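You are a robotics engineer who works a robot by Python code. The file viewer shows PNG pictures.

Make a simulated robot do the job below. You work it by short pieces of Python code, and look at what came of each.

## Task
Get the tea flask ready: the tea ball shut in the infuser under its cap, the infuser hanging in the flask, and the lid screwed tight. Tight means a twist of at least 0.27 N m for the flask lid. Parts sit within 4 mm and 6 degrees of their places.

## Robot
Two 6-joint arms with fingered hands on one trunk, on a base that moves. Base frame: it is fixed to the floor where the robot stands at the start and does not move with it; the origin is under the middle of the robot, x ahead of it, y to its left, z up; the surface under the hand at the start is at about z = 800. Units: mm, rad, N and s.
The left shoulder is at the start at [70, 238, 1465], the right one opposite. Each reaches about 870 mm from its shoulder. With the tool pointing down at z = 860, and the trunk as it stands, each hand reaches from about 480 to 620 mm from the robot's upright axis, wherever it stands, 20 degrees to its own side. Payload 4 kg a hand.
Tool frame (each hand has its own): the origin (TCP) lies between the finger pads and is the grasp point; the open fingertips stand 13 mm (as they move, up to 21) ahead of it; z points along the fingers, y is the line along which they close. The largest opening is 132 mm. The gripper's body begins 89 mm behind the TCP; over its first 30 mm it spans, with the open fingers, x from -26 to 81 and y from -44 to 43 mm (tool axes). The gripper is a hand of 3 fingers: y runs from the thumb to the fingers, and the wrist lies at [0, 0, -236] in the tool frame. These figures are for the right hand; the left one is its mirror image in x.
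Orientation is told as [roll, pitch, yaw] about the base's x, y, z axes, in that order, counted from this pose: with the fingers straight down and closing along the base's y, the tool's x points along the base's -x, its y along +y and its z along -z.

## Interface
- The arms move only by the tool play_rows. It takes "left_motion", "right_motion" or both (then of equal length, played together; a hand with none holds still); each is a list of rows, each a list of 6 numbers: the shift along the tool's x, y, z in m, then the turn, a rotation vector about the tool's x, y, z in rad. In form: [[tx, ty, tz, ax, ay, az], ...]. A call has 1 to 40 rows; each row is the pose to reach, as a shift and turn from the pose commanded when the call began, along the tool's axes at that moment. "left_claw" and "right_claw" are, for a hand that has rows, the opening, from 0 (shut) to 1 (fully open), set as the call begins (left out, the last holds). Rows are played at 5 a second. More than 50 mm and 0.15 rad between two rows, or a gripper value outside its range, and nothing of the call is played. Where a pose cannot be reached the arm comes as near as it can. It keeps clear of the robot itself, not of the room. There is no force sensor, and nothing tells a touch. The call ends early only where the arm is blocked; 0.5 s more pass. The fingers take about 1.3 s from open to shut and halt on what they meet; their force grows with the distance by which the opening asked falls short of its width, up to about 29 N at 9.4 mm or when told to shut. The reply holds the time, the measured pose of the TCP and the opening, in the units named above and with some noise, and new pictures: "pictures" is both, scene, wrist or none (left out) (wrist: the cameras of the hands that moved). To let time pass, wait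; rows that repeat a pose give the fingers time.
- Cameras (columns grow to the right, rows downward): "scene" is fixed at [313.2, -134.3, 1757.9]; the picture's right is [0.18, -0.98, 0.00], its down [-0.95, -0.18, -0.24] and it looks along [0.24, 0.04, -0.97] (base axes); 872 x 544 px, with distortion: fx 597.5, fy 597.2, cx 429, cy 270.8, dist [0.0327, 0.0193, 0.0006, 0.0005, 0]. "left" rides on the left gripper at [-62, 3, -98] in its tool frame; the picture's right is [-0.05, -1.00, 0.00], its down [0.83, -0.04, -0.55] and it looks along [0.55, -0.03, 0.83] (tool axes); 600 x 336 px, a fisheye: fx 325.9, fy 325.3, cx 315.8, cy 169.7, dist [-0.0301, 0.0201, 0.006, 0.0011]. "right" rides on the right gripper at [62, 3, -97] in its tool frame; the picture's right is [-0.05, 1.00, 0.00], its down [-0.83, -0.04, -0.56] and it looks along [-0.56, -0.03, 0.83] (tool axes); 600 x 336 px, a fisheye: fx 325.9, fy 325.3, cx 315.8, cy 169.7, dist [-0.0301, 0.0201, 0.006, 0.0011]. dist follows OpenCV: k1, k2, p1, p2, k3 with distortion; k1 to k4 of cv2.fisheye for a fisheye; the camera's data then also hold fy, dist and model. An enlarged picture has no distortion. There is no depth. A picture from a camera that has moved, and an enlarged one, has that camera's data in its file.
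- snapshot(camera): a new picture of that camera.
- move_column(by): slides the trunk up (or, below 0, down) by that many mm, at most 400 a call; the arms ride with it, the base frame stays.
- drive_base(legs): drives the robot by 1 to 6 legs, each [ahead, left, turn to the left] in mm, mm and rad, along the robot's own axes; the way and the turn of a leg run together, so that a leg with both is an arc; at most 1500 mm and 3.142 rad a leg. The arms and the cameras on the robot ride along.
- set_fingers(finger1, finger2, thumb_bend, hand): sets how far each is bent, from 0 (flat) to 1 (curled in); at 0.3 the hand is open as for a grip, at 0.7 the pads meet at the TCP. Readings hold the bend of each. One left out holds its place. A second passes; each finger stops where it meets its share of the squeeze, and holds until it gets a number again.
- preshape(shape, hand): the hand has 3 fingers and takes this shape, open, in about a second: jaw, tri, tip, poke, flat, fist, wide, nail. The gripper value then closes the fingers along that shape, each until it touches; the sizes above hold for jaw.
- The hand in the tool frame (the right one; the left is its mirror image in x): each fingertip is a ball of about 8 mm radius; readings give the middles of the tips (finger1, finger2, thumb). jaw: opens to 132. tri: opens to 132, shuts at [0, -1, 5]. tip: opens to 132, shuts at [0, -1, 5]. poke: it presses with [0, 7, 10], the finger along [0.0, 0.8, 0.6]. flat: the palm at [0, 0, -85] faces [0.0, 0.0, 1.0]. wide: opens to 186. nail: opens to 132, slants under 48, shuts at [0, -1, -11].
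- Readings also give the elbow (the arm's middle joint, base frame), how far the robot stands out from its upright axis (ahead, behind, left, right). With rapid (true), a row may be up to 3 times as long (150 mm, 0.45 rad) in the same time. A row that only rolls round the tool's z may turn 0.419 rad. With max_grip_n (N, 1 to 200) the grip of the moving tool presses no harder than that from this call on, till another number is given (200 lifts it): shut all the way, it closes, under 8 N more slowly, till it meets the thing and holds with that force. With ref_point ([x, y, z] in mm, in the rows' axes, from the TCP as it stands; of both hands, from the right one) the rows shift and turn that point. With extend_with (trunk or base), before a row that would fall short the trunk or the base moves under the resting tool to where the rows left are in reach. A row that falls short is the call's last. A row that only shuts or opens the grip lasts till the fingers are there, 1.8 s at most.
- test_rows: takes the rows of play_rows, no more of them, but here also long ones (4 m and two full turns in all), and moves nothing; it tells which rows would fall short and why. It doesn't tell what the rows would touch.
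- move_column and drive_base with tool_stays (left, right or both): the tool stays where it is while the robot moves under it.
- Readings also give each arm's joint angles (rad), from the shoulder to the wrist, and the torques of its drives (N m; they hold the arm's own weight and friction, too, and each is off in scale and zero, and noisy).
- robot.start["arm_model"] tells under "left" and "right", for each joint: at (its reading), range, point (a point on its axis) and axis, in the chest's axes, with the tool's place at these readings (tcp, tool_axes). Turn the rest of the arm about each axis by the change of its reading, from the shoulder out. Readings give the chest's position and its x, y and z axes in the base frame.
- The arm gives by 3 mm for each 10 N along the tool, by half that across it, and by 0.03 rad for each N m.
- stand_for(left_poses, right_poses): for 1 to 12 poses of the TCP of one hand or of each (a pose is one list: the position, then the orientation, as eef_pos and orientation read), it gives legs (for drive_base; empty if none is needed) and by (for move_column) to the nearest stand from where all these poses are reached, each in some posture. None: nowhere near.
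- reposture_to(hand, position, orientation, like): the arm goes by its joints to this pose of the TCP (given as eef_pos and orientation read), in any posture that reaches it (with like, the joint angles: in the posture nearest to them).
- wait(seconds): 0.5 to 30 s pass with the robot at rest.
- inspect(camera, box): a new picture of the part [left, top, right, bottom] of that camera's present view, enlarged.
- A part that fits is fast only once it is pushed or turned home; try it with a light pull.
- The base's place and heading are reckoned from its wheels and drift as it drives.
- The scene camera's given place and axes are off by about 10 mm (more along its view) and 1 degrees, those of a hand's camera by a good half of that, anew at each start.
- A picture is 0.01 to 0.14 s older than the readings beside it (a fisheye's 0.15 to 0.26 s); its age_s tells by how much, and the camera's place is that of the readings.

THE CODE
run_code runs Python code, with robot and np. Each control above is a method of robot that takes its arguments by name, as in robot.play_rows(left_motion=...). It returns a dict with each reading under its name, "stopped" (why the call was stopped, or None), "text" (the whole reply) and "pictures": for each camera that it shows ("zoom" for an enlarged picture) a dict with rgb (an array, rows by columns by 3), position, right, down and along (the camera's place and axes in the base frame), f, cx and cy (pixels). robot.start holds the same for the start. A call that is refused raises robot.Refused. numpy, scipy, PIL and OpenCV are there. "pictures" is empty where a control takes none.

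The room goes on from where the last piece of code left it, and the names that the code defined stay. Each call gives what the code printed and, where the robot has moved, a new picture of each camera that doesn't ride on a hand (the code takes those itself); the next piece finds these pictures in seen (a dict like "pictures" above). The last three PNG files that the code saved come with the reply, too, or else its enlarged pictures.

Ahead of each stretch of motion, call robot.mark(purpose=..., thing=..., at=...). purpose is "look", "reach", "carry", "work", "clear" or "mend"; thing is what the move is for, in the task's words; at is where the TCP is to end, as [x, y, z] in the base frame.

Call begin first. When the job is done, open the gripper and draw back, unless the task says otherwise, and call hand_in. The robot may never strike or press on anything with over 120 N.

Request:
begin()

```text
The code runs in /workdir/runs/start0.
t: 0.0
left_eef_pos: [585.8, 185.6, 1089.8]
left_orientation: [-0.002, 0.003, 0.0]
left_grip_width: 131.7
left_shape: jaw
left_bend: [0.3, 0.3, 0.3]
left_fingertips: [[-11.6, 74.0, 4.3], [11.5, 74.5, 4.9], [-0.2, -75.2, 4.2]]
left_joint angles: [0.634, -0.126, 0.0, 1.36, -0.11, -1.993, 1.599]
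left_joint torques: [14.62, -1.6, -0.09, 5.97, 0.15, 0.04, 0.05]
left_elbow: [284.2, 198.9, 1225.3]
right_eef_pos: [528.9, -358.6, 1059.7]
right_orientation: [0.0, 0.003, 0.0]
right_grip_width: 131.8
right_shape: jaw
right_bend: [0.3, 0.3, 0.3]
right_fingertips: [[12.2, 74.4, 4.1], [-12.6, 73.7, 6.1], [-0.6, -74.5, 4.5]]
right_joint angles: [0.428, 0.34, 0.0, 1.539, 0.335, -1.967, -1.583]
right_joint torques: [12.64, 3.39, -0.1, 5.43, 0.03, -0.09, 0.03]
right_elbow: [224.3, -343.2, 1201.3]
trunk travel left (down, up): [-910.0, 30.0]
robot x, y, heading: [-1.8, 2.7, 0.0]
stands out: [673.0, 235.0, 298.0, 444.0]
chest position: [4.5, -0.5, 1464.0]
chest axes: [[1.0, 0.0, -0.003], [0.0, 1.0, 0.0006], [0.003, -0.0006, 1.0]]
at 0 s; pictures: scene
```

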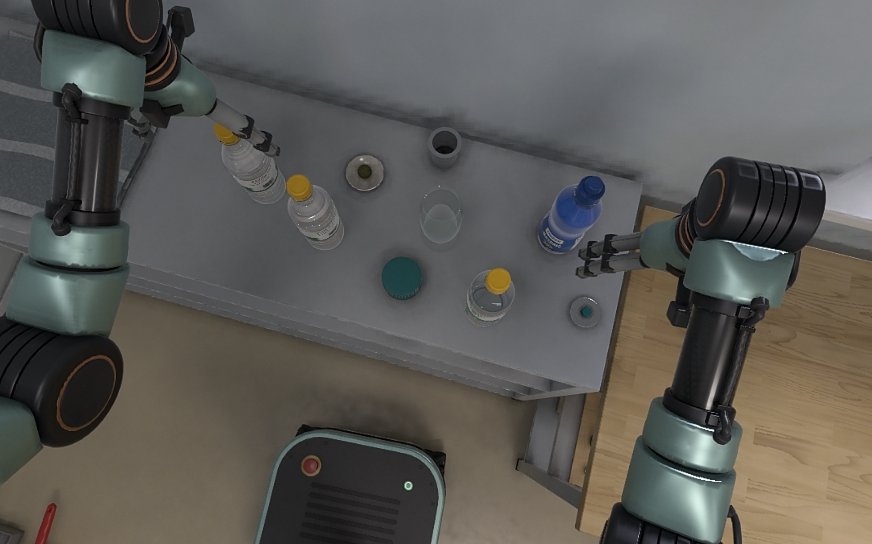

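```python
import cv2, json
from PIL import Image
print(robot.start.keys())
print(robot.start['arm_model'])
r=robot.inspect(camera='scene',box=[320,110,500,310])
print(r['text']); print({k:v for k,v in r['pictures']['zoom'].items() if k!='rgb'})
Image.fromarray(r['pictures']['zoom']['rgb']).save('a.png')
r=robot.inspect(camera='scene',box=[450,220,630,350])
Image.fromarray(r['pictures']['zoom']['rgb']).save('b.png')
a=robot.snapshot(camera='left');b=robot.snapshot(camera='right')
Image.fromarray(np.vstack([a['pictures']['left']['rgb'],b['pictures']['right']['rgb']])).save('c.png')
print({k:v for k,v in a['pictures']['left'].items() if k!='rgb'})
```

```text
dict_keys(['stopped', 'text', 't', 'left_eef_pos', 'left_orientation', 'left_grip_width', 'left_shape', 'left_bend', 'left_fingertips', 'left_joint angles', 'left_joint torques', 'left_elbow', 'right_eef_pos', 'right_orientation', 'right_grip_width', 'right_shape', 'right_bend', 'right_fingertips', 'right_joint angles', 'right_joint torques', 'right_elbow', 'trunk travel left (down, up)', 'robot x, y, heading', 'stands out', 'chest position', 'chest axes', 'pictures', 'arm_model'])
{'left': {'at': [0.63443, -0.12497, 0.0, 1.35961, -0.11048, -1.99334, 1.59942], 'range': [[-1.15192, 2.96706], [-0.40143, 2.56563], [0.0, 0.0], [0.03491, 2.51327], [-2.86234, 2.86234], [-2.00713, 2.00713], [-3.00197, 3.00197]], 'point': [[65.6, 168.8, 0.5], [65.6, 238.6, 0.5], [122.4, 226.5, -76.2], [278.9, 198.4, -237.3], [383.0, 192.2, -222.5], [578.1, 186.6, -133.5], [578.4, 186.6, -188.5]], 'axis': [[0.0, -1.0, 0.0006], [0.8037, 0.0004, 0.5951], [0.0, 0.0, 0.0], [-0.0742, -0.9921, 0.1008], [-0.9096, 0.0259, -0.4147], [-0.0287, -0.9996, 0.0005], [-0.005, 0.0006, 1.0]], 'slides': [False, False, False, False, False, False, False], 'tcp': [579.3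, 186.5, -369.9], 'tool_axes': [[-1.0, 0.0, -0.005], [0.0, 1.0, -0.0006], [0.005, -0.0006, -1.0]]}, 'right': {'at': [0.42848, 0.33964, 0.0, 1.53938, 0.3351, -1.96768, -1.58232], 'range': [[-1.15192, 2.96706], [-0.40143, 2.56563], [0.0, 0.0], [0.03491, 2.51327], [-2.86234, 2.86234], [-2.00713, 2.00713], [-3.00197, 3.00197]], 'point': [[65.6, -167.0, 0.7], [65.6, -236.8, 0.8], [103.5, -268.9, -81.6], [219.2, -343.8, -261.2], [323.0, -354.8, -247.7], [520.4, -357.0, -163.8], [520.7, -357.0, -218.8]], 'axis': [[0.0, -1.0, 0.0006], [-0.9083, -0.0003, -0.4182], [0.0, 0.0, 0.0], [-0.1394, -0.9427, 0.3032], [0.9203, -0.0102, 0.3911], [-0.0114, -0.9999, 0.0006], [0.0049, -0.0006, -1.0]], 'slides': [False, False, False, False, False, False, False], 'tcp': [521.6, -357.1, -400.1], 'tool_axes': [[-1.0, -0.0002, -0.0049], [-0.0002, 1.0, -0.0006], [0.0049, -0.0006, -1.0]]}}
2.73 times; it has an f, cx and cy of its own
{'position': array([ 313.2, -134.3, 1757.9]), 'right': array([ 0.1828, -0.9832,  0.    ]), 'down': array([-0.9544, -0.1774, -0.24  ]), 'along': array([ 0.236 ,  0.0439, -0.9708]), 'f': 1630.7, 'cx': 487.7, 'cy': 438.0, 'age_s': 0.114}
{'position': array([ 648.5,  189.4, 1187.6]), 'right': array([ 5.210e-02, -9.986e-01, -8.000e-04]), 'down': array([-0.8298, -0.0437,  0.5564]), 'along': array([-0.5556, -0.0283, -0.831 ]), 'f': 325.9, 'cx': 315.8, 'cy': 169.7, 'fy': 325.3, 'dist': array([-0.0301,  0.0201,  0.006 ,  0.0011]), 'model': 'fisheye', 'age_s': 0.214}
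at 0 s; pictures: a.png, b.png, c.png
```

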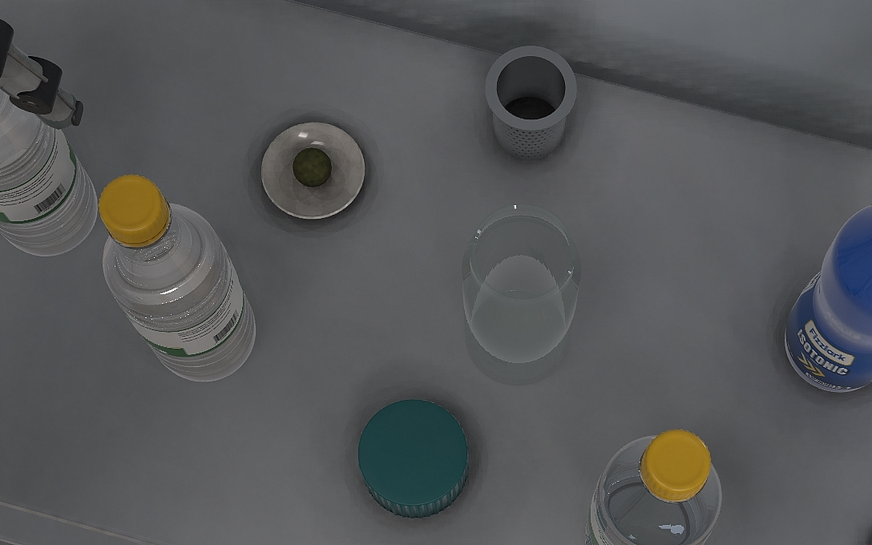

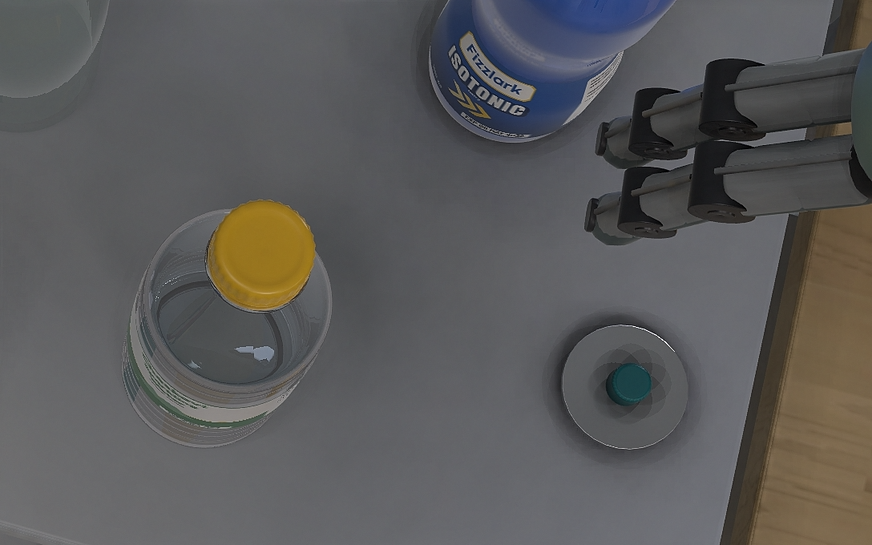

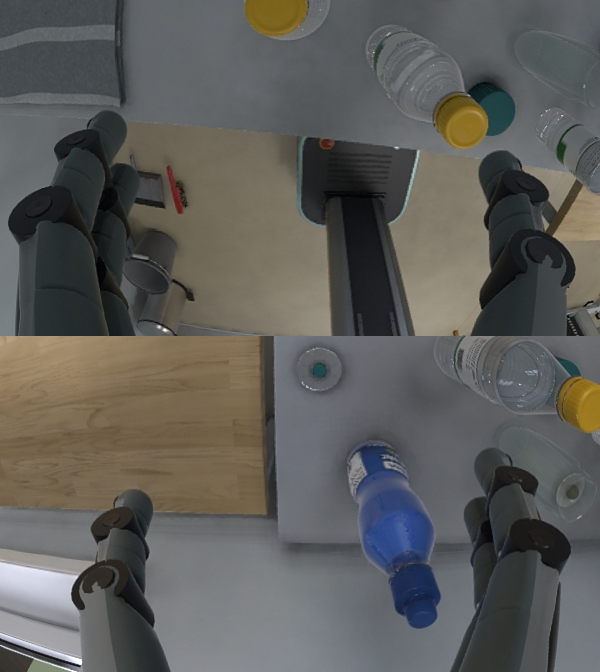

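```python
def zoom(cam,box):
    r=robot.inspect(camera=cam,box=box); return r['pictures']['zoom']
def save(p,n): Image.fromarray(p['rgb'] if isinstance(p,dict) else p).save(n)
def info(p): return {k:(np.round(v,4).tolist() if isinstance(v,np.ndarray) else v) for k,v in p.items() if k!='rgb'}
zf=zoom('scene',[390,165,495,265]); zi=zoom('scene',[395,115,495,185]); zb=zoom('scene',[315,140,415,205])
for z in (zf,zi,zb): print(info(z), z['rgb'].shape)
save(zf,'a.png');save(zi,'b.png');save(zb,'c.png')
```

```text
{'position': [313.2, -134.3, 1757.9], 'right': [0.1828, -0.9832, 0.0], 'down': [-0.9544, -0.1774, -0.24], 'along': [0.236, 0.0439, -0.9708], 'f': 3256.1, 'cx': 362.4, 'cy': 576.4, 'age_s': 0.114} (545, 872, 3)
{'position': [313.2, -134.3, 1757.9], 'right': [0.1828, -0.9832, 0.0], 'down': [-0.9544, -0.1774, -0.24], 'along': [0.236, 0.0439, -0.9708], 'f': 4668.8, 'cx': 311.1, 'cy': 1215.3, 'age_s': 0.114} (545, 872, 3)
{'position': [313.2, -134.3, 1757.9], 'right': [0.1828, -0.9832, 0.0], 'down': [-0.9544, -0.1774, -0.24], 'along': [0.236, 0.0439, -0.9708], 'f': 5015.0, 'cx': 972.5, 'cy': 1096.6, 'age_s': 0.114} (545, 872, 3)
at 0 s; pictures: a.png, b.png, c.png
```

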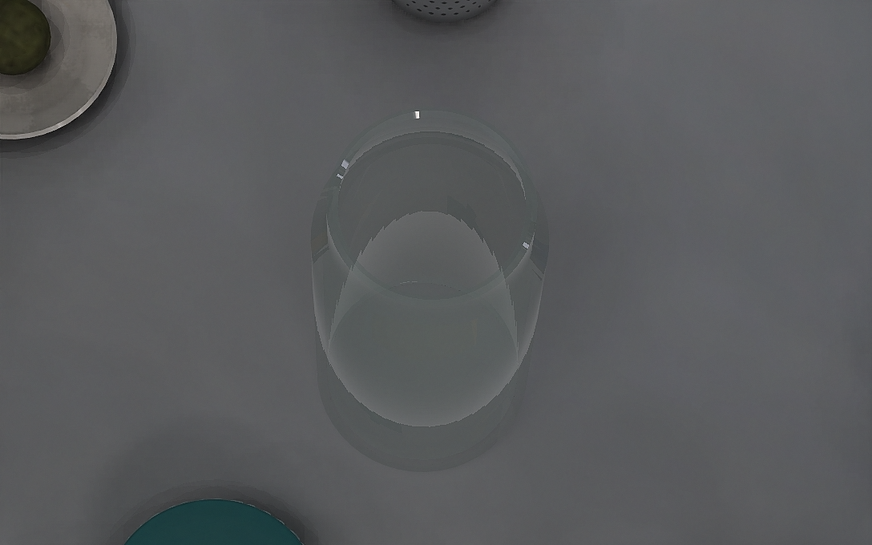

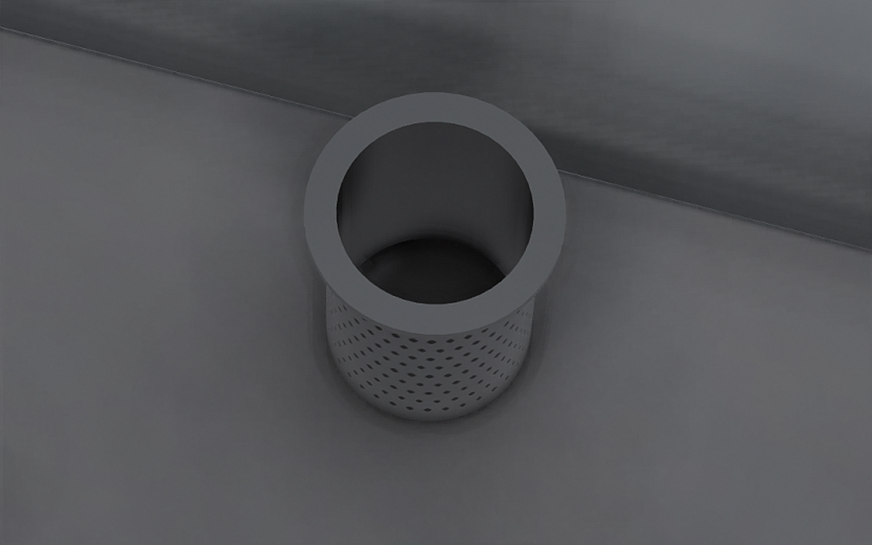

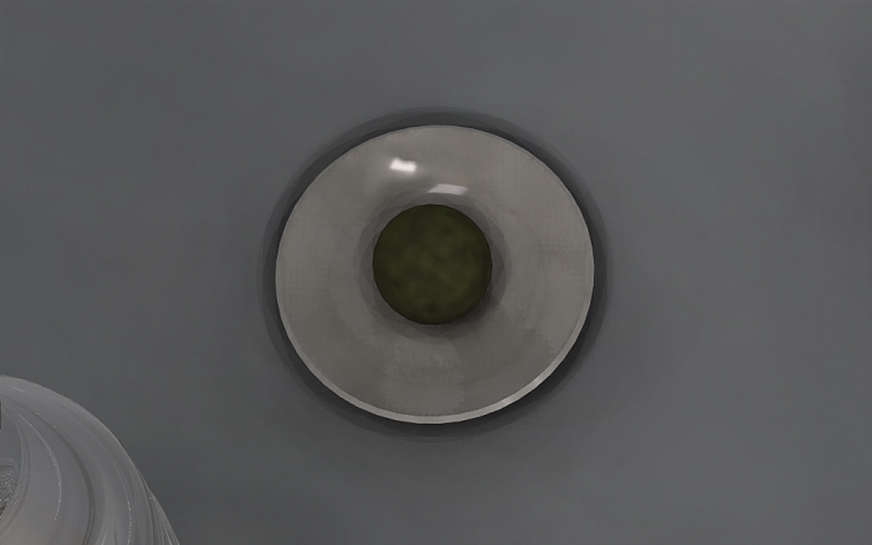

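```python
zc=zoom('scene',[540,282,636,342]); zl=zoom('scene',[355,248,451,308])
rc=zoom('right',[270,0,370,62]); rf=zoom('right',[440,70,600,200])
lf=zoom('left',[450,10,600,130])
for z in (zc,zl,rc,rf,lf): print(info(z), z['rgb'].shape)
save(np.vstack([zc['rgb'],zl['rgb']]),'a.png');save(np.vstack([rc['rgb'],rf['rgb']]),'b.png');save(lf,'c.png')
```

```text
{'position': [313.2, -134.3, 1757.9], 'right': [0.1828, -0.9832, 0.0], 'down': [-0.9544, -0.1774, -0.24], 'along': [0.236, 0.0439, -0.9708], 'f': 5424.0, 'cx': -1002.0, 'cy': -100.7, 'age_s': 0.114} (545, 872, 3)
{'position': [313.2, -134.3, 1757.9], 'right': [0.1828, -0.9832, 0.0], 'down': [-0.9544, -0.1774, -0.24], 'along': [0.236, 0.0439, -0.9708], 'f': 5424.0, 'cx': 671.9, 'cy': 206.8, 'age_s': 0.114} (545, 872, 3)
{'position': [465.1, -355.2, 1157.1], 'right': [0.0529, 0.9986, -0.0018], 'down': [0.8307, -0.043, 0.555], 'along': [0.5542, -0.0308, -0.8318], 'f': 1744.1, 'cx': 274.1, 'cy': 1111.8, 'age_s': 0.172} (600, 600, 3)
{'position': [465.1, -355.2, 1157.1], 'right': [0.0529, 0.9986, -0.0018], 'down': [0.8307, -0.043, 0.555], 'along': [0.5542, -0.0308, -0.8318], 'f': 696.2, 'cx': -281.4, 'cy': 409.6, 'age_s': 0.172} (600, 600, 3)
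{'position': [648.5, 189.4, 1187.6], 'right': [0.0521, -0.9986, -0.0008], 'down': [-0.8298, -0.0437, 0.5564], 'along': [-0.5556, -0.0283, -0.831], 'f': 648.1, 'cx': -286.3, 'cy': 591.7, 'age_s': 0.214} (600, 600, 3)
at 0 s; pictures: a.png, b.png, c.png
```

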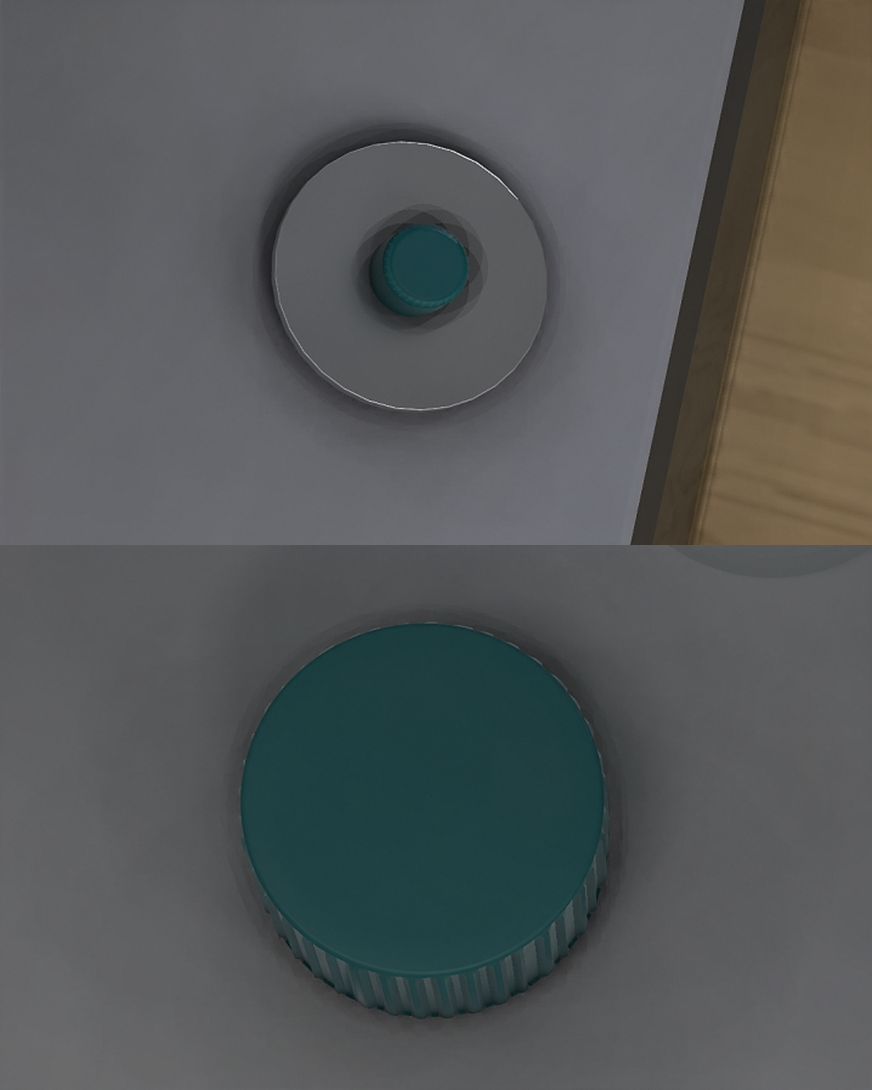

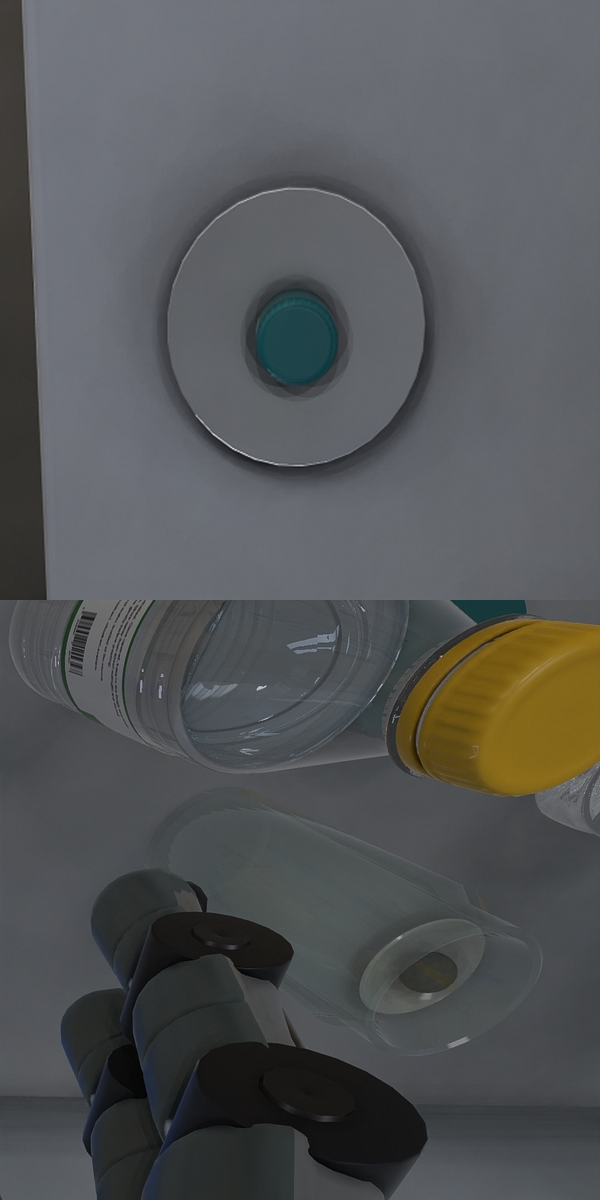

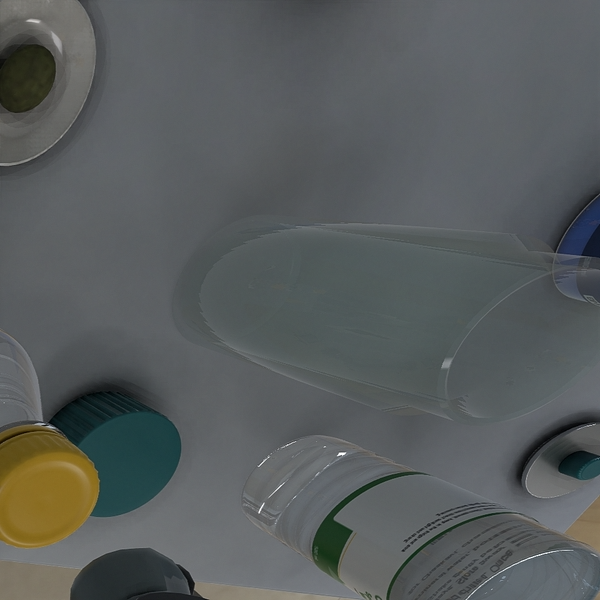

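```python
def ray(p,u,v):
    if p.get('model')=='fisheye':
        K=np.array([[p['f'],0,p['cx']],[0,p['fy'],p['cy']],[0,0,1.]])
        xy=cv2.fisheye.undistortPoints(np.array([[[u,v]]],float),K,np.array(p['dist'],float).reshape(4,1))[0,0]
    elif 'dist' in p:
        K=np.array([[p['f'],0,p['cx']],[0,p['fy'],p['cy']],[0,0,1.]])
        xy=cv2.undistortPoints(np.array([[[u,v]]],float),K,np.array(p['dist'],float))[0,0]
    else: xy=((u-p['cx'])/p['f'],(v-p['cy'])/p['f'])
    d=xy[0]*np.array(p['right'])+xy[1]*np.array(p['down'])+np.array(p['along'])
    return np.array(p['position'],float), d/np.linalg.norm(d)
def onz(p,u,v,z):
    o,d=ray(p,u,v); return o+d*(z-o[2])/d[2]
def tri(*obs):
    A=np.zeros((3,3));b=np.zeros(3);R=[]
    for p,u,v in obs:
        o,d=ray(p,u,v);M=np.eye(3)-np.outer(d,d);A+=M;b+=M@o;R.append((o,M))
    x=np.linalg.solve(A,b); return x.round(1),[round(float(np.linalg.norm(M@(x-o))),1) for o,M in R]
def proj(p,X):
    X=np.atleast_2d(np.array(X,float))-np.array(p['position'])
    c=np.stack([X@np.array(p['right']),X@np.array(p['down']),X@np.array(p['along'])],1)
    if 'dist' in p:
        K=np.array([[p['f'],0,p['cx']],[0,p['fy'],p['cy']],[0,0,1.]])
        if p.get('model')=='fisheye':
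            return cv2.fisheye.projectPoints(c.reshape(-1,1,3),np.zeros(3),np.zeros(3),K,np.array(p['dist'],float).reshape(4,1))[0][:,0]
        return cv2.projectPoints(c.reshape(-1,1,3),np.zeros(3),np.zeros(3),K,np.array(p['dist'],float))[0][:,0]
    return np.stack([p['cx']+p['f']*c[:,0]/c[:,2],p['cy']+p['f']*c[:,1]/c[:,2]],1)
print('cap knob top',tri((zc,427,264),(rc,297,342)))
print('cap disc',tri((zc,410,275),(rc,296,327)))
print('ball',tri((zb,432,264),(lf,25,78),(rf,429,372)))
print('ball',tri((zb,432,264),(lf,25,78)),tri((zb,432,264),(rf,429,372)),tri((lf,25,78),(rf,429,372)))
print('cap knob',tri((zc,427,264),(lf,586,465)),tri((rc,297,342),(lf,586,465)))
S=robot.start['pictures']['scene']
for n,(u,v) in dict(lid=(402,276),flaskbot=(440,228),inf=(444,155),ball=(364,172),cap=(585,312),b1=(265,185),b2=(325,232),b3=(485,307),blue=(558,236),tc1=(600,392),tc2=(642,182),tf=(130,263),tb=(200,66)).items():
    print(n,onz(S,u,v,800).round(0))
lb=zoom('left',[420,-20,600,100]) if False else None
```

```text
cap knob top (array([ 527.3, -354.8,  799. ]), [0.4, 0.4])
cap disc (array([ 527. , -354.8,  787.2]), [0.0, 0.0])
ball (array([691.5,  47.4, 808.3]), [3.8, 5.1, 2.4])
ball (array([689. ,  48.8, 815.3]), [3.8, 3.8]) (array([696.2,  49.5, 804.3]), [0.8, 0.8]) (array([689.7,  46.5, 807.2]), [3.4, 3.4])
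cap knob (array([ 521.9, -350.4,  816. ]), [1.4, 1.4]) (array([ 522.5, -353.9,  813.9]), [2.7, 2.7])
lid [529. -49. 800.]
flaskbot [622. -96. 800.]
inf [754. -79. 800.]
ball [698.  51. 800.]
cap [ 525. -352.  800.]
b1 [643. 212. 800.]
b2 [580.  93. 800.]
b3 [ 503. -192.  800.]
blue [ 645. -292.  800.]
tc1 [ 403. -390.  800.]
tc2 [ 766. -419.  800.]
tf [469. 394. 800.]
tb [842. 380. 800.]
at 0 s; pictures: none, as the robot has not moved
```

```python
L0=robot.snapshot(camera='left')['pictures']['left'];R0=robot.snapshot(camera='right')['pictures']['right']
def big(p,s=2,g=0.7):
    im=cv2.resize(p['rgb'],None,fx=s,fy=s,interpolation=cv2.INTER_CUBIC)
    return (255*(im/255.)**g).astype(np.uint8)
save(big(L0),'a.png');save(big(R0),'b.png');save(big(S),'c.png')
```

```text
at 0 s; pictures: a.png, b.png, c.png
```

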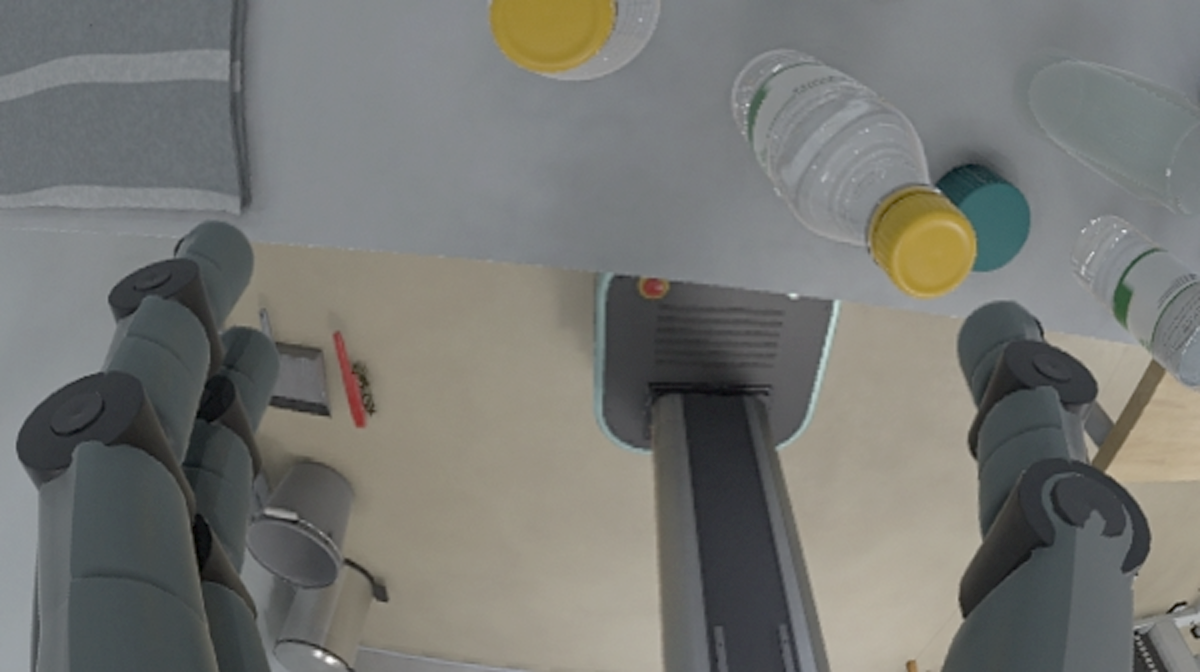

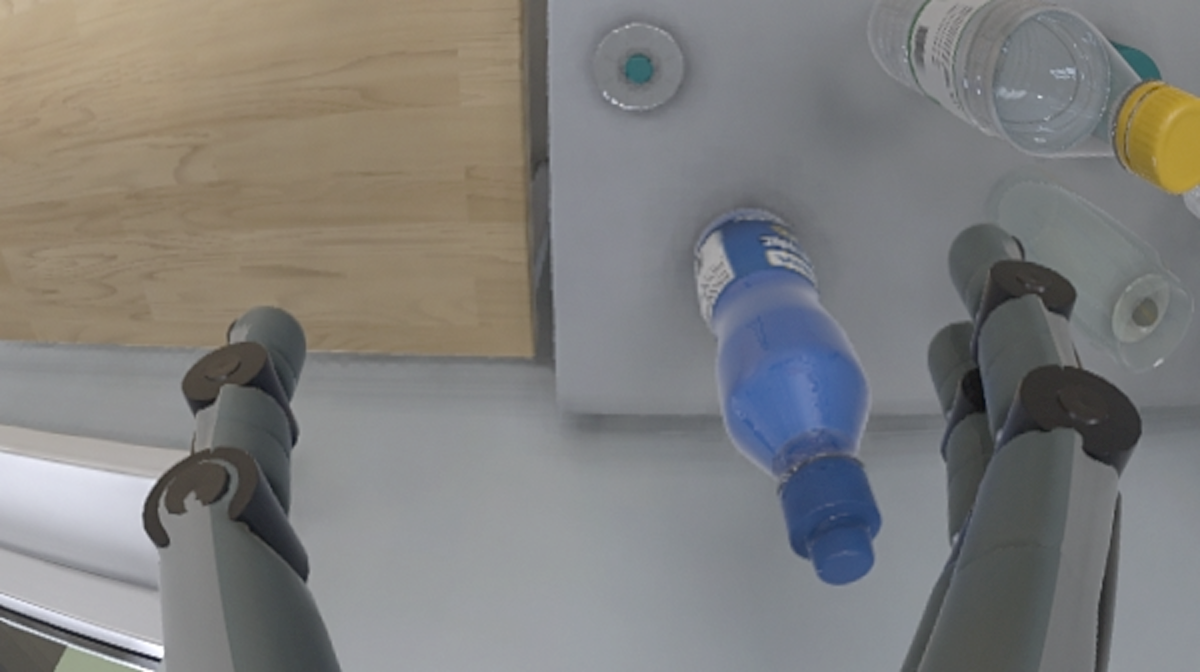

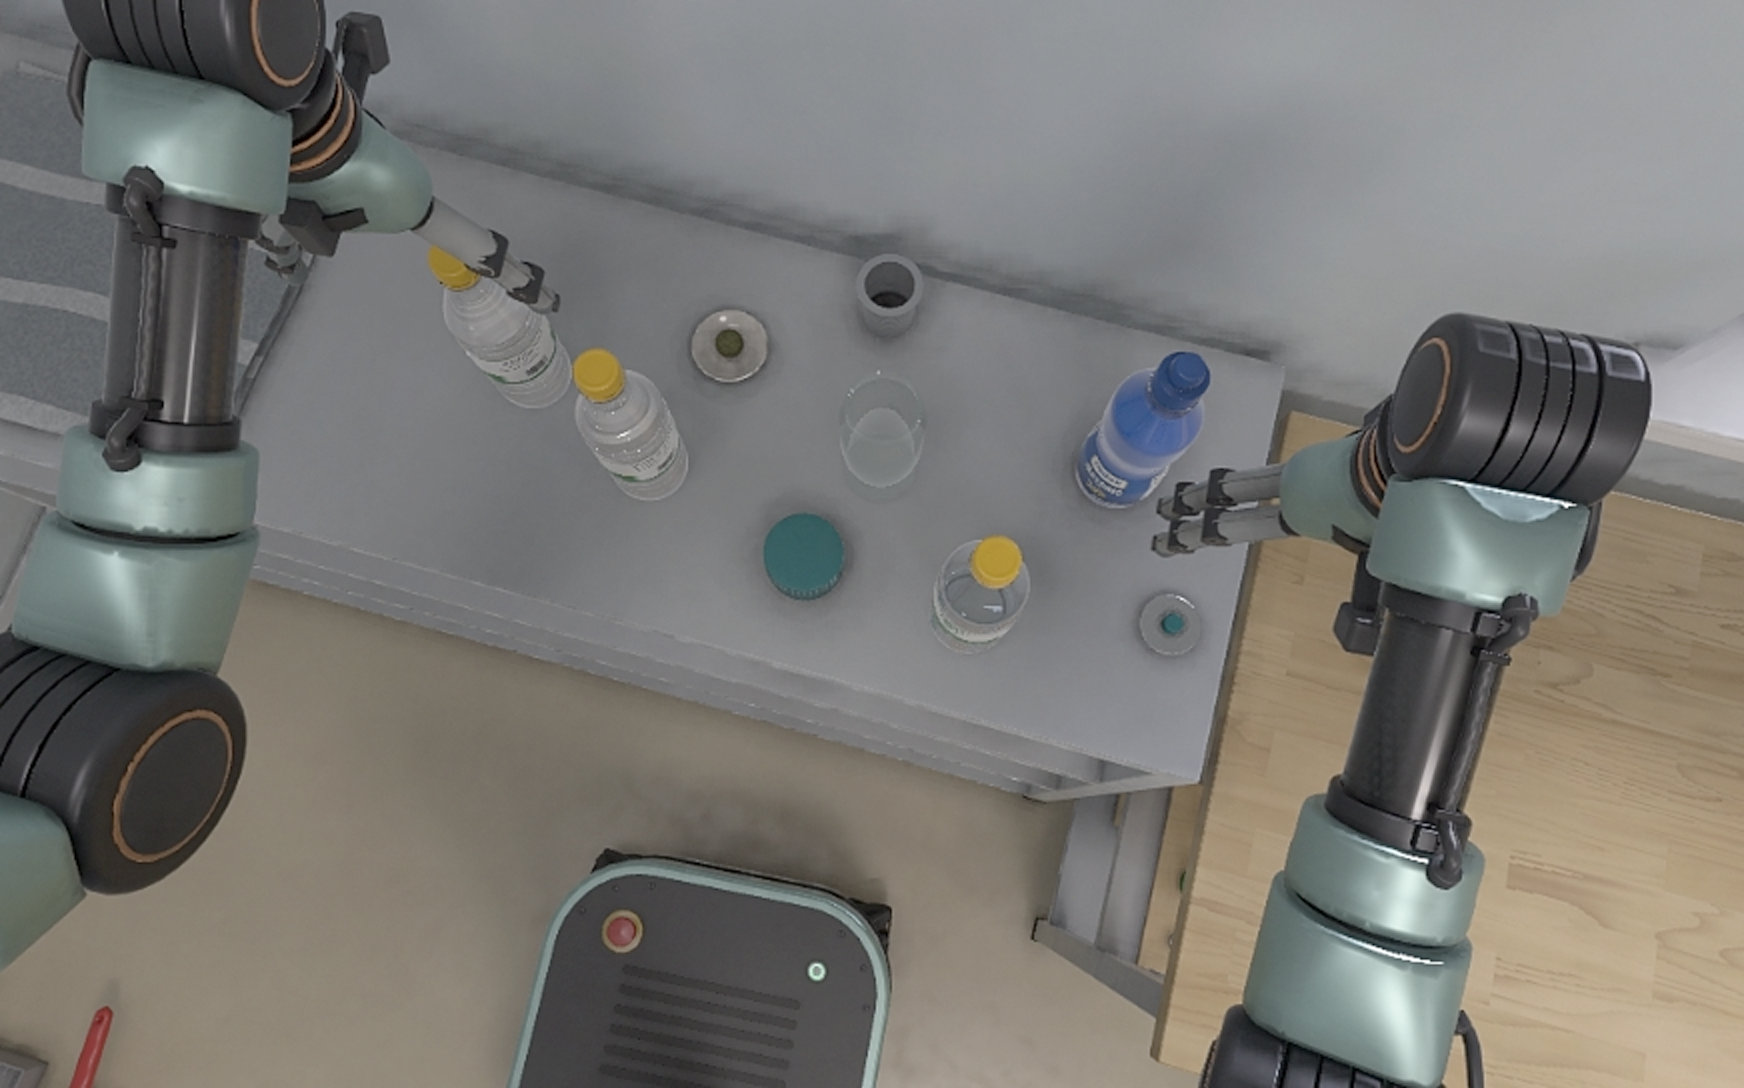

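```python
h=lambda p,u,v:(p,(u-.5)/2,(v-.5)/2)
print('b2 cap',tri(h(S,597,371),h(L0,931,255)))
print('b1 cap',tri(h(S,450,260),h(L0,548,15)))
print('b3 cap',tri(h(S,997,558),h(R0,1190,140)))
print('blue cap',tri(h(S,1188,371),h(R0,843,566)))
print('corner',tri(h(S,1284,364),h(R0,560,410)))
print('desk corner',tri(h(S,1291,411),h(R0,535,358)))
print('lid top',tri((zl,422,254),(lf,130,465)))
print('flask top',tri((zf,430,203),(rf,459,380)))
print('flask top',tri((zf,430,203),(lf,540,338)))
print('shelf foot',onz(*h(S,1030,797),0),'base front',onz(*h(S,740,870),250),onz(*h(S,740,870),300),onz(*h(S,610,850),100),onz(*h(S,888,908),100))
print('wall',onz(zi,0,28,800),onz(zi,871,250,800))
for z in (840,850,860,870): print(z,onz(zi,435,213,z),np.linalg.norm(onz(zi,304,213,z)-onz(zi,567,213,z)),np.linalg.norm(onz(zi,336,213,z)-onz(zi,534,213,z)))
print('inf bottom front',onz(zi,430,421,800), onz(zi,329,335,800),onz(zi,531,335,800))
for z in (920,930,940,950): print(z,onz(zf,430,203,z),np.linalg.norm(onz(zf,326,203,z)-onz(zf,535,203,z)))
print('flask bottom', onz(zf,425,471,800), onz(zf,318,368,800), onz(zf,532,368,800))
print('lid',[ (z,onz(zl,422,254,z).round(1),np.linalg.norm(onz(zl,240,254,z)-onz(zl,606,254,z)).round(1)) for z in (820,830,840)], onz(zl,430,472,800))
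```

```text
b2 cap (array([ 573.9,   91.3, 1019. ]), [2.2, 2.2])
b1 cap (array([ 634.4,  208. , 1017.5]), [2.5, 2.5])
b3 cap (array([ 500.3, -189.8, 1010.1]), [0.6, 0.6])
blue cap (array([ 642.8, -292.1, 1030.8]), [2.2, 2.2])
corner (array([ 775.8, -425.7,  781.1]), [1.1, 1.1])
desk corner (array([ 744.3, -443.6,  756.2]), [1.1, 1.1])
lid top (array([518.2, -51.6, 845.6]), [0.8, 0.8])
flask top (array([612.4, -95.8, 942.2]), [2.7, 2.7])
flask top (array([611.5, -97. , 953.2]), [0.4, 0.4])
shelf foot [ 414.78357356 -365.76883646    0.        ] base front [250.31698884   0.40876289 250.        ] [252.40210759  -4.05800423 300.        ] [237.89837109 190.20185722 100.        ] [ 232.56438047 -188.8899746   100.        ]
wall [804.41091168  28.40376926 800.        ] [ 786.59728802 -173.11873244  800.        ]
840 [758.27458907 -78.49142713 840.        ] 56.24978851962197 42.34774953188272
850 [753.4257538  -79.09942989 850.        ] 55.63697897043771 41.88639481424589
860 [748.57691853 -79.70743264 860.        ] 55.02416942125348 41.4250400966091
870 [743.72808327 -80.3154354  870.        ] 54.41135987206924 40.96368537897226
inf bottom front [728.33148907 -83.78519243 800.        ] [744.41630639 -58.14895919 800.        ] [ 752.60177341 -102.17495031  800.        ]
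920 [623.42751345 -95.36513348 920.        ] 57.01938935149077
930 [619.72507266 -95.82980547 930.        ] 56.33888583852392
940 [616.02263187 -96.29447747 940.        ] 55.658382325557085
950 [612.32019109 -96.75914946 950.        ] 54.97787881259026
flask bottom [ 582.16757106 -103.7238137   800.        ] [608.55047613 -65.46218153 800.        ] [ 620.59554551 -130.24725931  800.        ]
lid [(820, array([524.6, -49.8, 820. ]), np.float64(65.1)), (830, array([522.3, -50.7, 830. ]), np.float64(64.4)), (840, array([520.1, -51.6, 840. ]), np.float64(63.7))] [489.84052173 -57.20752934 800.        ]
at 0 s; pictures: none, as the robot has not moved
```

```python
from scipy.spatial.transform import Rotation as Rot, Slerp
from scipy.optimize import least_squares
AM=robot.start['arm_model']
R00=np.diag([-1.,1,-1])
def rpy2R(o): return Rot.from_euler('xyz',o).as_matrix()@R00
def R2rpy(R): return Rot.from_matrix(R@R00.T).as_euler('xyz')
def rv(v): return Rot.from_rotvec(v).as_matrix()
def Rz(a): return rv([0,0,a])
def Ry(a): return rv([0,a,0])
def Rx(a): return rv([a,0,0])
JI=[0,1,3,4,5,6]
def fk(hand,q,chest):
    m=AM[hand];R=np.eye(3);t=np.zeros(3);pts=[];axs=[]
    for i in range(7):
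        p=np.array(m['point'][i]);a=np.array(m['axis'][i])
        pts.append(R@p+t);axs.append(R@a)
        if i==2: continue
        Ri=rv(a/np.linalg.norm(a)*(q[i]-m['at'][i]))
        t=t+R@(p-Ri@p);R=R@Ri
    cp,cR=chest
    T=np.array(m['tool_axes']).T
    u,_,vt=np.linalg.svd(T);T=u@vt
    return cR@(R@np.array(m['tcp'])+t)+cp, cR@R@T, np.array(pts)@cR.T+cp, np.array(axs)@cR.T
def ik(hand,p,R,chest,q0):
    rg=np.array(AM[hand]['range'])[JI]
    q=np.array(q0,float)
    for it in range(60):
        P,RR,pts,axs=fk(hand,q,chest)
        e=np.r_[(p-P),200*Rot.from_matrix(R@RR.T).as_rotvec()]
        if np.linalg.norm(e)<0.05: break
        J=np.array([np.r_[np.cross(axs[i],P-pts[i]),200*axs[i]] for i in JI]).T
        dq=np.linalg.solve(J.T@J+25*np.eye(6),J.T@e)
        dq*=min(1,0.3/np.abs(dq).max())
        q[JI]=np.clip(q[JI]+dq,rg[:,0],rg[:,1])
    return q,np.linalg.norm(e)
def chest_of(r): return np.array(r['chest position'],float),np.array(r['chest axes'],float).T
st=robot.start
for hd in('left','right'):
    P,R,pts,_=fk(hd,st[hd+'_joint angles'],chest_of(st));print(P.round(1),st[hd+'_eef_pos'],R2rpy(R).round(3),pts[3].round(0),st[hd+'_elbow'])
def HR(yaw,tilt=0,tdir=None):
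    # hand yaw; tilt = fingers lean toward direction tdir (default yaw)
    if tdir is None: tdir=yaw
    return Rz(tdir)@Ry(-tilt)@Rz(yaw-tdir)@R00
print(HR(0,0.3)[:,2])
keys={'ball':([694,49,815],HR(0.5,0.0)),'ballT':([694,49,815],HR(0.5,0.2)),'ballup':([694,49,950],HR(0.5,0.2)),'infdrop':([752,-80,875],HR(-0.09,0.26)),'inf':([752,-80,855],HR(-0.09,0.26)),'infup':([730,-85,1030],HR(-0.09,0.26)),
'cap':([527,-355,812],HR(-0.09,0.26)),'capup':([527,-355,1000],HR(-0.09,0.26)),'flask':([615,-97,1020],HR(-0.09,0.26)),'lid':([522,-51,820],HR(0)),'lidup':([540,-60,1000],HR(0)),'screw':([615,-97,960],HR(0))}
for dx,dz in[(0,0),(0,-100),(0,-200),(70,-100),(110,0),(110,-60),(110,-120)]:
    ch=(np.array([4.5+dx,0,1464.+dz]),np.eye(3));print('---',dx,dz)
    for k,(p,R) in keys.items():
        q,e=ik('right',np.array(p,float),R,ch,st['right_joint angles'])
        print('  ',k,q[JI].round(2),round(e,1),'elbow',fk('right',q,ch)[2][3].round(0))
```

```text
[ 582.6  185.5 1092.4] [585.8, 185.6, 1089.8] [-0.001 -0.002 -0.001] [ 283.  198. 1226.] [284.2, 198.9, 1225.3]
[ 524.8 -357.6 1061.8] [528.9, -358.6, 1059.7] [-0.    -0.002  0.001] [ 223. -344. 1202.] [224.3, -343.2, 1201.3]
[ 0.29552021  0.         -0.95533649]
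--- 0 0
   ball [ 0.96 -0.31  0.03 -0.23 -1.01 -1.55] 170.1 elbow [ 338. -140. 1315.]
   ballT [ 0.92 -0.3   0.03 -0.22 -0.79 -1.61] 133.6 elbow [ 332. -141. 1304.]
   ballup [ 1.09 -0.36  0.03 -0.17 -0.96 -1.61] 68.3 elbow [ 351. -125. 1354.]
   infdrop [ 0.8  -0.2   0.45 -0.22 -0.98 -1.22] 94.2 elbow [ 317. -173. 1269.]
   inf [ 0.78 -0.2   0.44 -0.22 -0.96 -1.23] 104.6 elbow [ 314. -174. 1264.]
   infup [ 1.22 -0.24  0.03 -0.19 -1.02 -1.18] 16.3 elbow [ 373. -161. 1386.]
   cap [ 0.26  0.22  0.96  0.23 -0.98 -1.62] 0.0 elbow [ 181. -306. 1170.]
   capup [ 0.18  0.35  1.65  0.33 -1.57 -1.46] 0.0 elbow [ 154. -348. 1175.]
   flask [ 0.5  -0.33  1.25 -0.34 -1.52 -1.38] 0.0 elbow [ 242. -133. 1213.]
   lid [ 0.65 -0.3   0.35 -0.27 -1.04 -1.24] 0.0 elbow [ 281. -142. 1240.]
   lidup [ 0.46 -0.4   1.25 -0.36 -1.73 -1.44] 1.9 elbow [ 228. -112. 1214.]
   screw [ 0.79 -0.24  0.63 -0.17 -1.44 -1.38] 0.0 elbow [ 313. -161. 1267.]
--- 0 -100
   ball [ 1.08 -0.34  0.03 -0.19 -1.14 -1.55] 124.9 elbow [ 351. -130. 1249.]
   ballT [ 1.05 -0.34  0.03 -0.19 -0.91 -1.6 ] 83.8 elbow [ 347. -129. 1240.]
   ballup [ 1.19 -0.39  0.13 -0.13 -1.15 -1.64] 33.2 elbow [ 356. -114. 1284.]
   infdrop [ 0.9  -0.23  0.48 -0.22 -1.06 -1.24] 44.6 elbow [ 334. -164. 1196.]
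   inf [ 0.89 -0.22  0.47 -0.22 -1.06 -1.23] 55.0 elbow [ 332. -166. 1191.]
   infup [ 1.11 -0.26  0.54 -0.19 -1.43 -1.25] 0.0 elbow [ 361. -154. 1256.]
   cap [ 0.17  0.28  1.4   0.27 -1.32 -1.53] 0.0 elbow [ 152. -327. 1066.]
   capup [ 0.28  0.44  1.84  0.43 -1.84 -1.38] 0.0 elbow [ 180. -372. 1094.]
   flask [ 0.59 -0.38  1.43 -0.39 -1.77 -1.44] 0.0 elbow [ 260. -119. 1134.]
   lid [ 0.41 -0.38  1.07 -0.35 -1.51 -1.39] 0.0 elbow [ 216. -117. 1104.]
   lidup [ 0.53 -0.4   1.44 -0.44 -1.99 -1.51] 41.2 elbow [ 246. -112. 1126.]
   screw [ 0.76 -0.27  1.   -0.2  -1.77 -1.42] 0.0 elbow [ 305. -150. 1162.]
--- 0 -200
   ball [ 1.22 -0.37  0.03 -0.14 -1.27 -1.56] 88.0 elbow [ 361. -121. 1190.]
   ballT [ 1.16 -0.38  0.09 -0.15 -1.08 -1.63] 44.3 elbow [ 355. -118. 1173.]
   ballup [ 1.26 -0.4   0.31 -0.1  -1.39 -1.66] 18.1 elbow [ 360. -112. 1204.]
   infdrop [ 1.29 -0.24  0.03 -0.16 -1.09 -1.18] 25.3 elbow [ 378. -161. 1209.]
   inf [ 1.26 -0.24  0.03 -0.17 -1.06 -1.18] 30.5 elbow [ 376. -162. 1200.]
   infup [ 1.21 -0.27  0.68 -0.18 -1.65 -1.27] 0.0 elbow [ 370. -151. 1184.]
   cap [ 0.19  0.36  1.68  0.34 -1.6  -1.45] 0.0 elbow [ 156. -351.  976.]
   capup [ 0.47  0.49  1.92  0.53 -2.01 -1.31] 26.8 elbow [ 226. -387. 1026.]
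   flask [ 0.75 -0.4   1.5  -0.41 -2.   -1.46] 0.0 elbow [ 294. -112. 1070.]
   lid [ 0.4  -0.4   1.37 -0.44 -1.8  -1.48] 42.1 elbow [ 214. -112. 1005.]
   lidup [ 0.7  -0.4   1.54 -0.5  -2.01 -1.56] 99.0 elbow [ 283. -112. 1059.]
   screw [ 0.85 -0.3   1.15 -0.21 -2.01 -1.44] 3.0 elbow [ 321. -143. 1087.]
--- 70 -100
   ball [ 1.01 -0.39  0.08 -0.24 -1.14 -1.55] 68.9 elbow [ 407. -115. 1232.]
   ballT [ 0.91 -0.4   0.18 -0.26 -0.93 -1.62] 28.0 elbow [ 392. -112. 1208.]
   ballup [ 0.74 -0.4   0.87 -0.33 -1.48 -1.76] 75.9 elbow [ 362. -112. 1168.]
   infdrop [ 0.87 -0.27  0.49 -0.26 -1.14 -1.21] 0.0 elbow [ 397. -152. 1189.]
   inf [ 0.98 -0.26  0.22 -0.26 -0.98 -1.16] 0.9 elbow [ 415. -155. 1218.]
   infup [ 0.76 -0.34  1.18 -0.32 -1.7  -1.36] 0.0 elbow [ 370. -130. 1167.]
   cap [-0.07  0.36  1.66  0.32 -1.33 -1.45] 0.0 elbow [ 150. -349. 1063.]
   capup [ 0.05  0.63  2.09  0.61 -1.79 -1.18] 0.0 elbow [ 184. -427. 1108.]
   flask [ 0.36 -0.4   1.76 -0.56 -1.84 -1.58] 64.0 elbow [ 274. -112. 1100.]
   lid [ 0.13 -0.4   1.41 -0.48 -1.56 -1.5 ] 51.6 elbow [ 210. -112. 1076.]
   lidup [ 0.3  -0.4   1.78 -0.71 -2.01 -1.72] 136.5 elbow [ 255. -112. 1091.]
   screw [ 0.5  -0.36  1.41 -0.33 -1.92 -1.51] 0.0 elbow [ 310. -125. 1115.]
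--- 110 0
   ball [ 0.85 -0.37  0.06 -0.31 -0.98 -1.53] 91.3 elbow [ 425. -121. 1291.]
   ballT [ 0.75 -0.37  0.16 -0.32 -0.77 -1.59] 52.2 elbow [ 406. -120. 1268.]
   ballup [ 0.58 -0.4   0.81 -0.37 -1.27 -1.75] 68.7 elbow [ 368. -112. 1235.]
   infdrop [ 0.93 -0.25  0.03 -0.32 -0.76 -1.09] 10.0 elbow [ 448. -158. 1305.]
   inf [ 0.91 -0.24  0.03 -0.32 -0.73 -1.09] 21.4 elbow [ 444. -160. 1298.]
   infup [ 0.53 -0.35  1.23 -0.36 -1.53 -1.37] 0.0 elbow [ 358. -126. 1221.]
   cap [-0.13  0.28  1.4   0.28 -1.03 -1.52] 0.0 elbow [ 172. -327. 1156.]
   capup [-0.2   0.57  2.02  0.48 -1.51 -1.24] 0.0 elbow [ 157. -409. 1194.]
   flask [ 0.12 -0.4   1.75 -0.53 -1.58 -1.57] 61.4 elbow [ 245. -112. 1175.]
   lid [ 0.08 -0.4   1.16 -0.42 -1.28 -1.41] 2.2 elbow [ 234. -112. 1173.]
   lidup [ 0.06 -0.4   1.75 -0.65 -1.78 -1.68] 126.9 elbow [ 228. -112. 1172.]
   screw [ 0.3  -0.35  1.37 -0.33 -1.69 -1.5 ] 0.0 elbow [ 300. -128. 1186.]
--- 110 -60
   ball [ 0.89 -0.4   0.13 -0.3  -1.08 -1.55] 61.8 elbow [ 429. -113. 1242.]
   ballT [ 0.74 -0.4   0.33 -0.32 -0.94 -1.63] 19.2 elbow [ 401. -112. 1207.]
   ballup [ 0.54 -0.4   1.06 -0.42 -1.47 -1.81] 108.0 elbow [ 358. -112. 1167.]
   infdrop [ 0.66 -0.29  0.73 -0.31 -1.17 -1.24] 0.0 elbow [ 393. -146. 1180.]
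   inf [ 0.7  -0.28  0.6  -0.31 -1.08 -1.21] 0.0 elbow [ 402. -150. 1188.]
   infup [ 0.57 -0.38  1.35 -0.39 -1.68 -1.4 ] 0.0 elbow [ 367. -117. 1172.]
   cap [-0.18  0.35  1.64  0.32 -1.2  -1.45] 0.0 elbow [ 156. -347. 1103.]
   capup [-0.16  0.71  2.15  0.62 -1.62 -1.12] 0.0 elbow [ 173. -446. 1160.]
   flask [ 0.18 -0.4   1.87 -0.63 -1.74 -1.66] 98.8 elbow [ 263. -112. 1120.]
   lid [ 0.01 -0.4   1.42 -0.49 -1.45 -1.5 ] 55.2 elbow [ 214. -112. 1110.]
   lidup [ 0.11 -0.4   1.9  -0.82 -1.91 -1.81] 179.4 elbow [ 243. -112. 1115.]
   screw [ 0.33 -0.39  1.52 -0.39 -1.86 -1.55] 0.0 elbow [ 305. -115. 1134.]
--- 110 -120
   ball [ 0.87 -0.4   0.33 -0.3  -1.27 -1.6 ] 46.0 elbow [ 425. -112. 1177.]
   ballT [ 0.61 -0.4   0.72 -0.36 -1.21 -1.73] 57.9 elbow [ 374. -112. 1120.]
   ballup [ 0.55 -0.4   1.23 -0.47 -1.64 -1.86] 140.7 elbow [ 360. -112. 1109.]
   infdrop [ 0.62 -0.32  0.99 -0.33 -1.38 -1.3 ] 0.0 elbow [ 381. -137. 1114.]
   inf [ 0.62 -0.31  0.92 -0.32 -1.31 -1.29] 0.0 elbow [ 383. -140. 1114.]
   infup [ 0.65 -0.4   1.42 -0.41 -1.82 -1.43] 3.5 elbow [ 383. -112. 1128.]
   cap [-0.21  0.44  1.84  0.38 -1.36 -1.36] 0.0 elbow [ 151. -373. 1054.]
   capup [-0.08  0.88  2.25  0.8  -1.7  -0.98] 0.0 elbow [ 194. -484. 1138.]
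   flask [ 0.28 -0.4   1.96 -0.74 -1.88 -1.74] 130.4 elbow [ 290. -112. 1069.]
   lid [-0.02 -0.4   1.64 -0.59 -1.61 -1.61] 110.3 elbow [ 205. -112. 1049.]
   lidup [ 0.22 -0.4   2.01 -1.07 -2.01 -1.97] 240.2 elbow [ 273. -112. 1063.]
   screw [ 0.38 -0.4   1.63 -0.44 -2.01 -1.6 ] 19.0 elbow [ 319. -112. 1083.]
at 0 s; pictures: none, as the robot has not moved
```

```python
def chest_at(x,y,th,dz): return (np.array([x,y,0])+Rz(th)@np.array([4.5,0,1464.+dz]),Rz(th))
def margin(hand,p,R,ch,q0=None):
    if q0 is None: q0=st[hand+'_joint angles']
    q,e=ik(hand,np.array(p,float),R,ch,q0)
    if e>0.5: return -e/100,q
    rg=np.array(AM[hand]['range']);m=np.minimum(q-rg[:,0],rg[:,1]-q)
    return min(m[1]*2,(m[3]-0.1)*0.5,m[5],m[4]),q
def side(dirn,pitch): # hand comes from direction dirn (seen from the object), pitched down
    return HR(dirn-np.pi,np.pi/2-pitch)
phA={'ball':([694,49,812],HR(0.4,0.26)),'ballup':([705,20,900],HR(0.3,0.26)),'inf':([752,-80,850],HR(-0.09,0.26)),'cap':([527,-355,812],HR(-0.09,0.26)),'capup':([560,-250,1070],HR(-0.09,0.26)),'flask':([615,-97,1020],HR(-0.09,0.26))}
phB={'lid':([522,-51,820],HR(0)),'lidup':([560,-70,990],HR(0)),'screw':([615,-97,960],HR(0))}
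res=[]
for x in (60,100,140):
  for y in (0,40,80,120):
    for th in (-0.3,-0.2,-0.09,0.05):
      best=[]
      for ph in (phA,phB):
        b=(-9,0,'')
        for dz in (20,-40,-100,-160):
            ch=chest_at(x,y,th,dz)
            ms={k:margin('right',p,R,ch)[0] for k,(p,R) in ph.items()}
            if ph is phB: ms['hold']=max(margin('left',[615,-97,850],side(d,0.2),ch,[0.2,-0.2,0,0.8,0,0.3,1.6])[0] for d in (2.3,))
            k=min(ms,key=ms.get)
            if ms[k]>b[0]: b=(round(ms[k],2),dz,k)
        best.append(b)
      res.append((min(best[0][0],best[1][0]),x,y,th,best))
res.sort(key=lambda a:-a[0])
for a in res[:14]: print(a)
z1=zoom('scene',[20,0,300,170]);z2=zoom('scene',[560,140,850,340])
save(np.vstack([z1['rgb'],z2['rgb']]),'a.png')
```

```text
(np.float64(-0.05), 100, 40, 0.05, [(np.float64(0.05), -40, 'capup'), (np.float64(-0.05), -40, 'hold')])
(np.float64(-0.1), 140, 120, -0.09, [(np.float64(0.08), -40, 'ballup'), (np.float64(-0.1), -40, 'hold')])
(np.float64(-0.14), 100, 80, -0.09, [(np.float64(-0.14), -40, 'ball'), (np.float64(-0.14), -40, 'lidup')])
(np.float64(-0.16), 140, 80, 0.05, [(np.float64(0.12), 20, 'capup'), (np.float64(-0.16), -40, 'hold')])
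(np.float64(-0.23), 60, 120, -0.09, [(np.float64(-0.16), -100, 'capup'), (np.float64(-0.23), -100, 'lidup')])
(np.float64(-0.24), 100, 120, -0.09, [(np.float64(-0.09), -40, 'inf'), (np.float64(-0.24), -40, 'hold')])
(np.float64(-0.28), 100, 80, 0.05, [(np.float64(0.13), -40, 'capup'), (np.float64(-0.28), -40, 'hold')])
(np.float64(-0.29), 60, 40, 0.05, [(np.float64(-0.29), -40, 'ball'), (np.float64(-0.26), -100, 'lidup')])
(np.float64(-0.31), 140, 40, 0.05, [(np.float64(-0.05), -40, 'flask'), (np.float64(-0.31), -40, 'lidup')])
(np.float64(-0.32), 100, 120, -0.2, [(np.float64(-0.32), -40, 'inf'), (np.float64(-0.19), -40, 'lidup')])
(np.float64(-0.34), 60, 80, -0.09, [(np.float64(-0.34), -100, 'capup'), (np.float64(-0.11), -100, 'lidup')])
(np.float64(-0.39), 60, 120, -0.2, [(np.float64(-0.39), -100, 'inf'), (np.float64(-0.13), -100, 'lidup')])
(np.float64(-0.41), 60, 80, 0.05, [(np.float64(-0.02), -100, 'capup'), (np.float64(-0.41), -100, 'lidup')])
(np.float64(-0.44), 140, 120, -0.2, [(np.float64(-0.34), 20, 'ball'), (np.float64(-0.44), 20, 'hold')])
at 0 s; pictures: a.png
```

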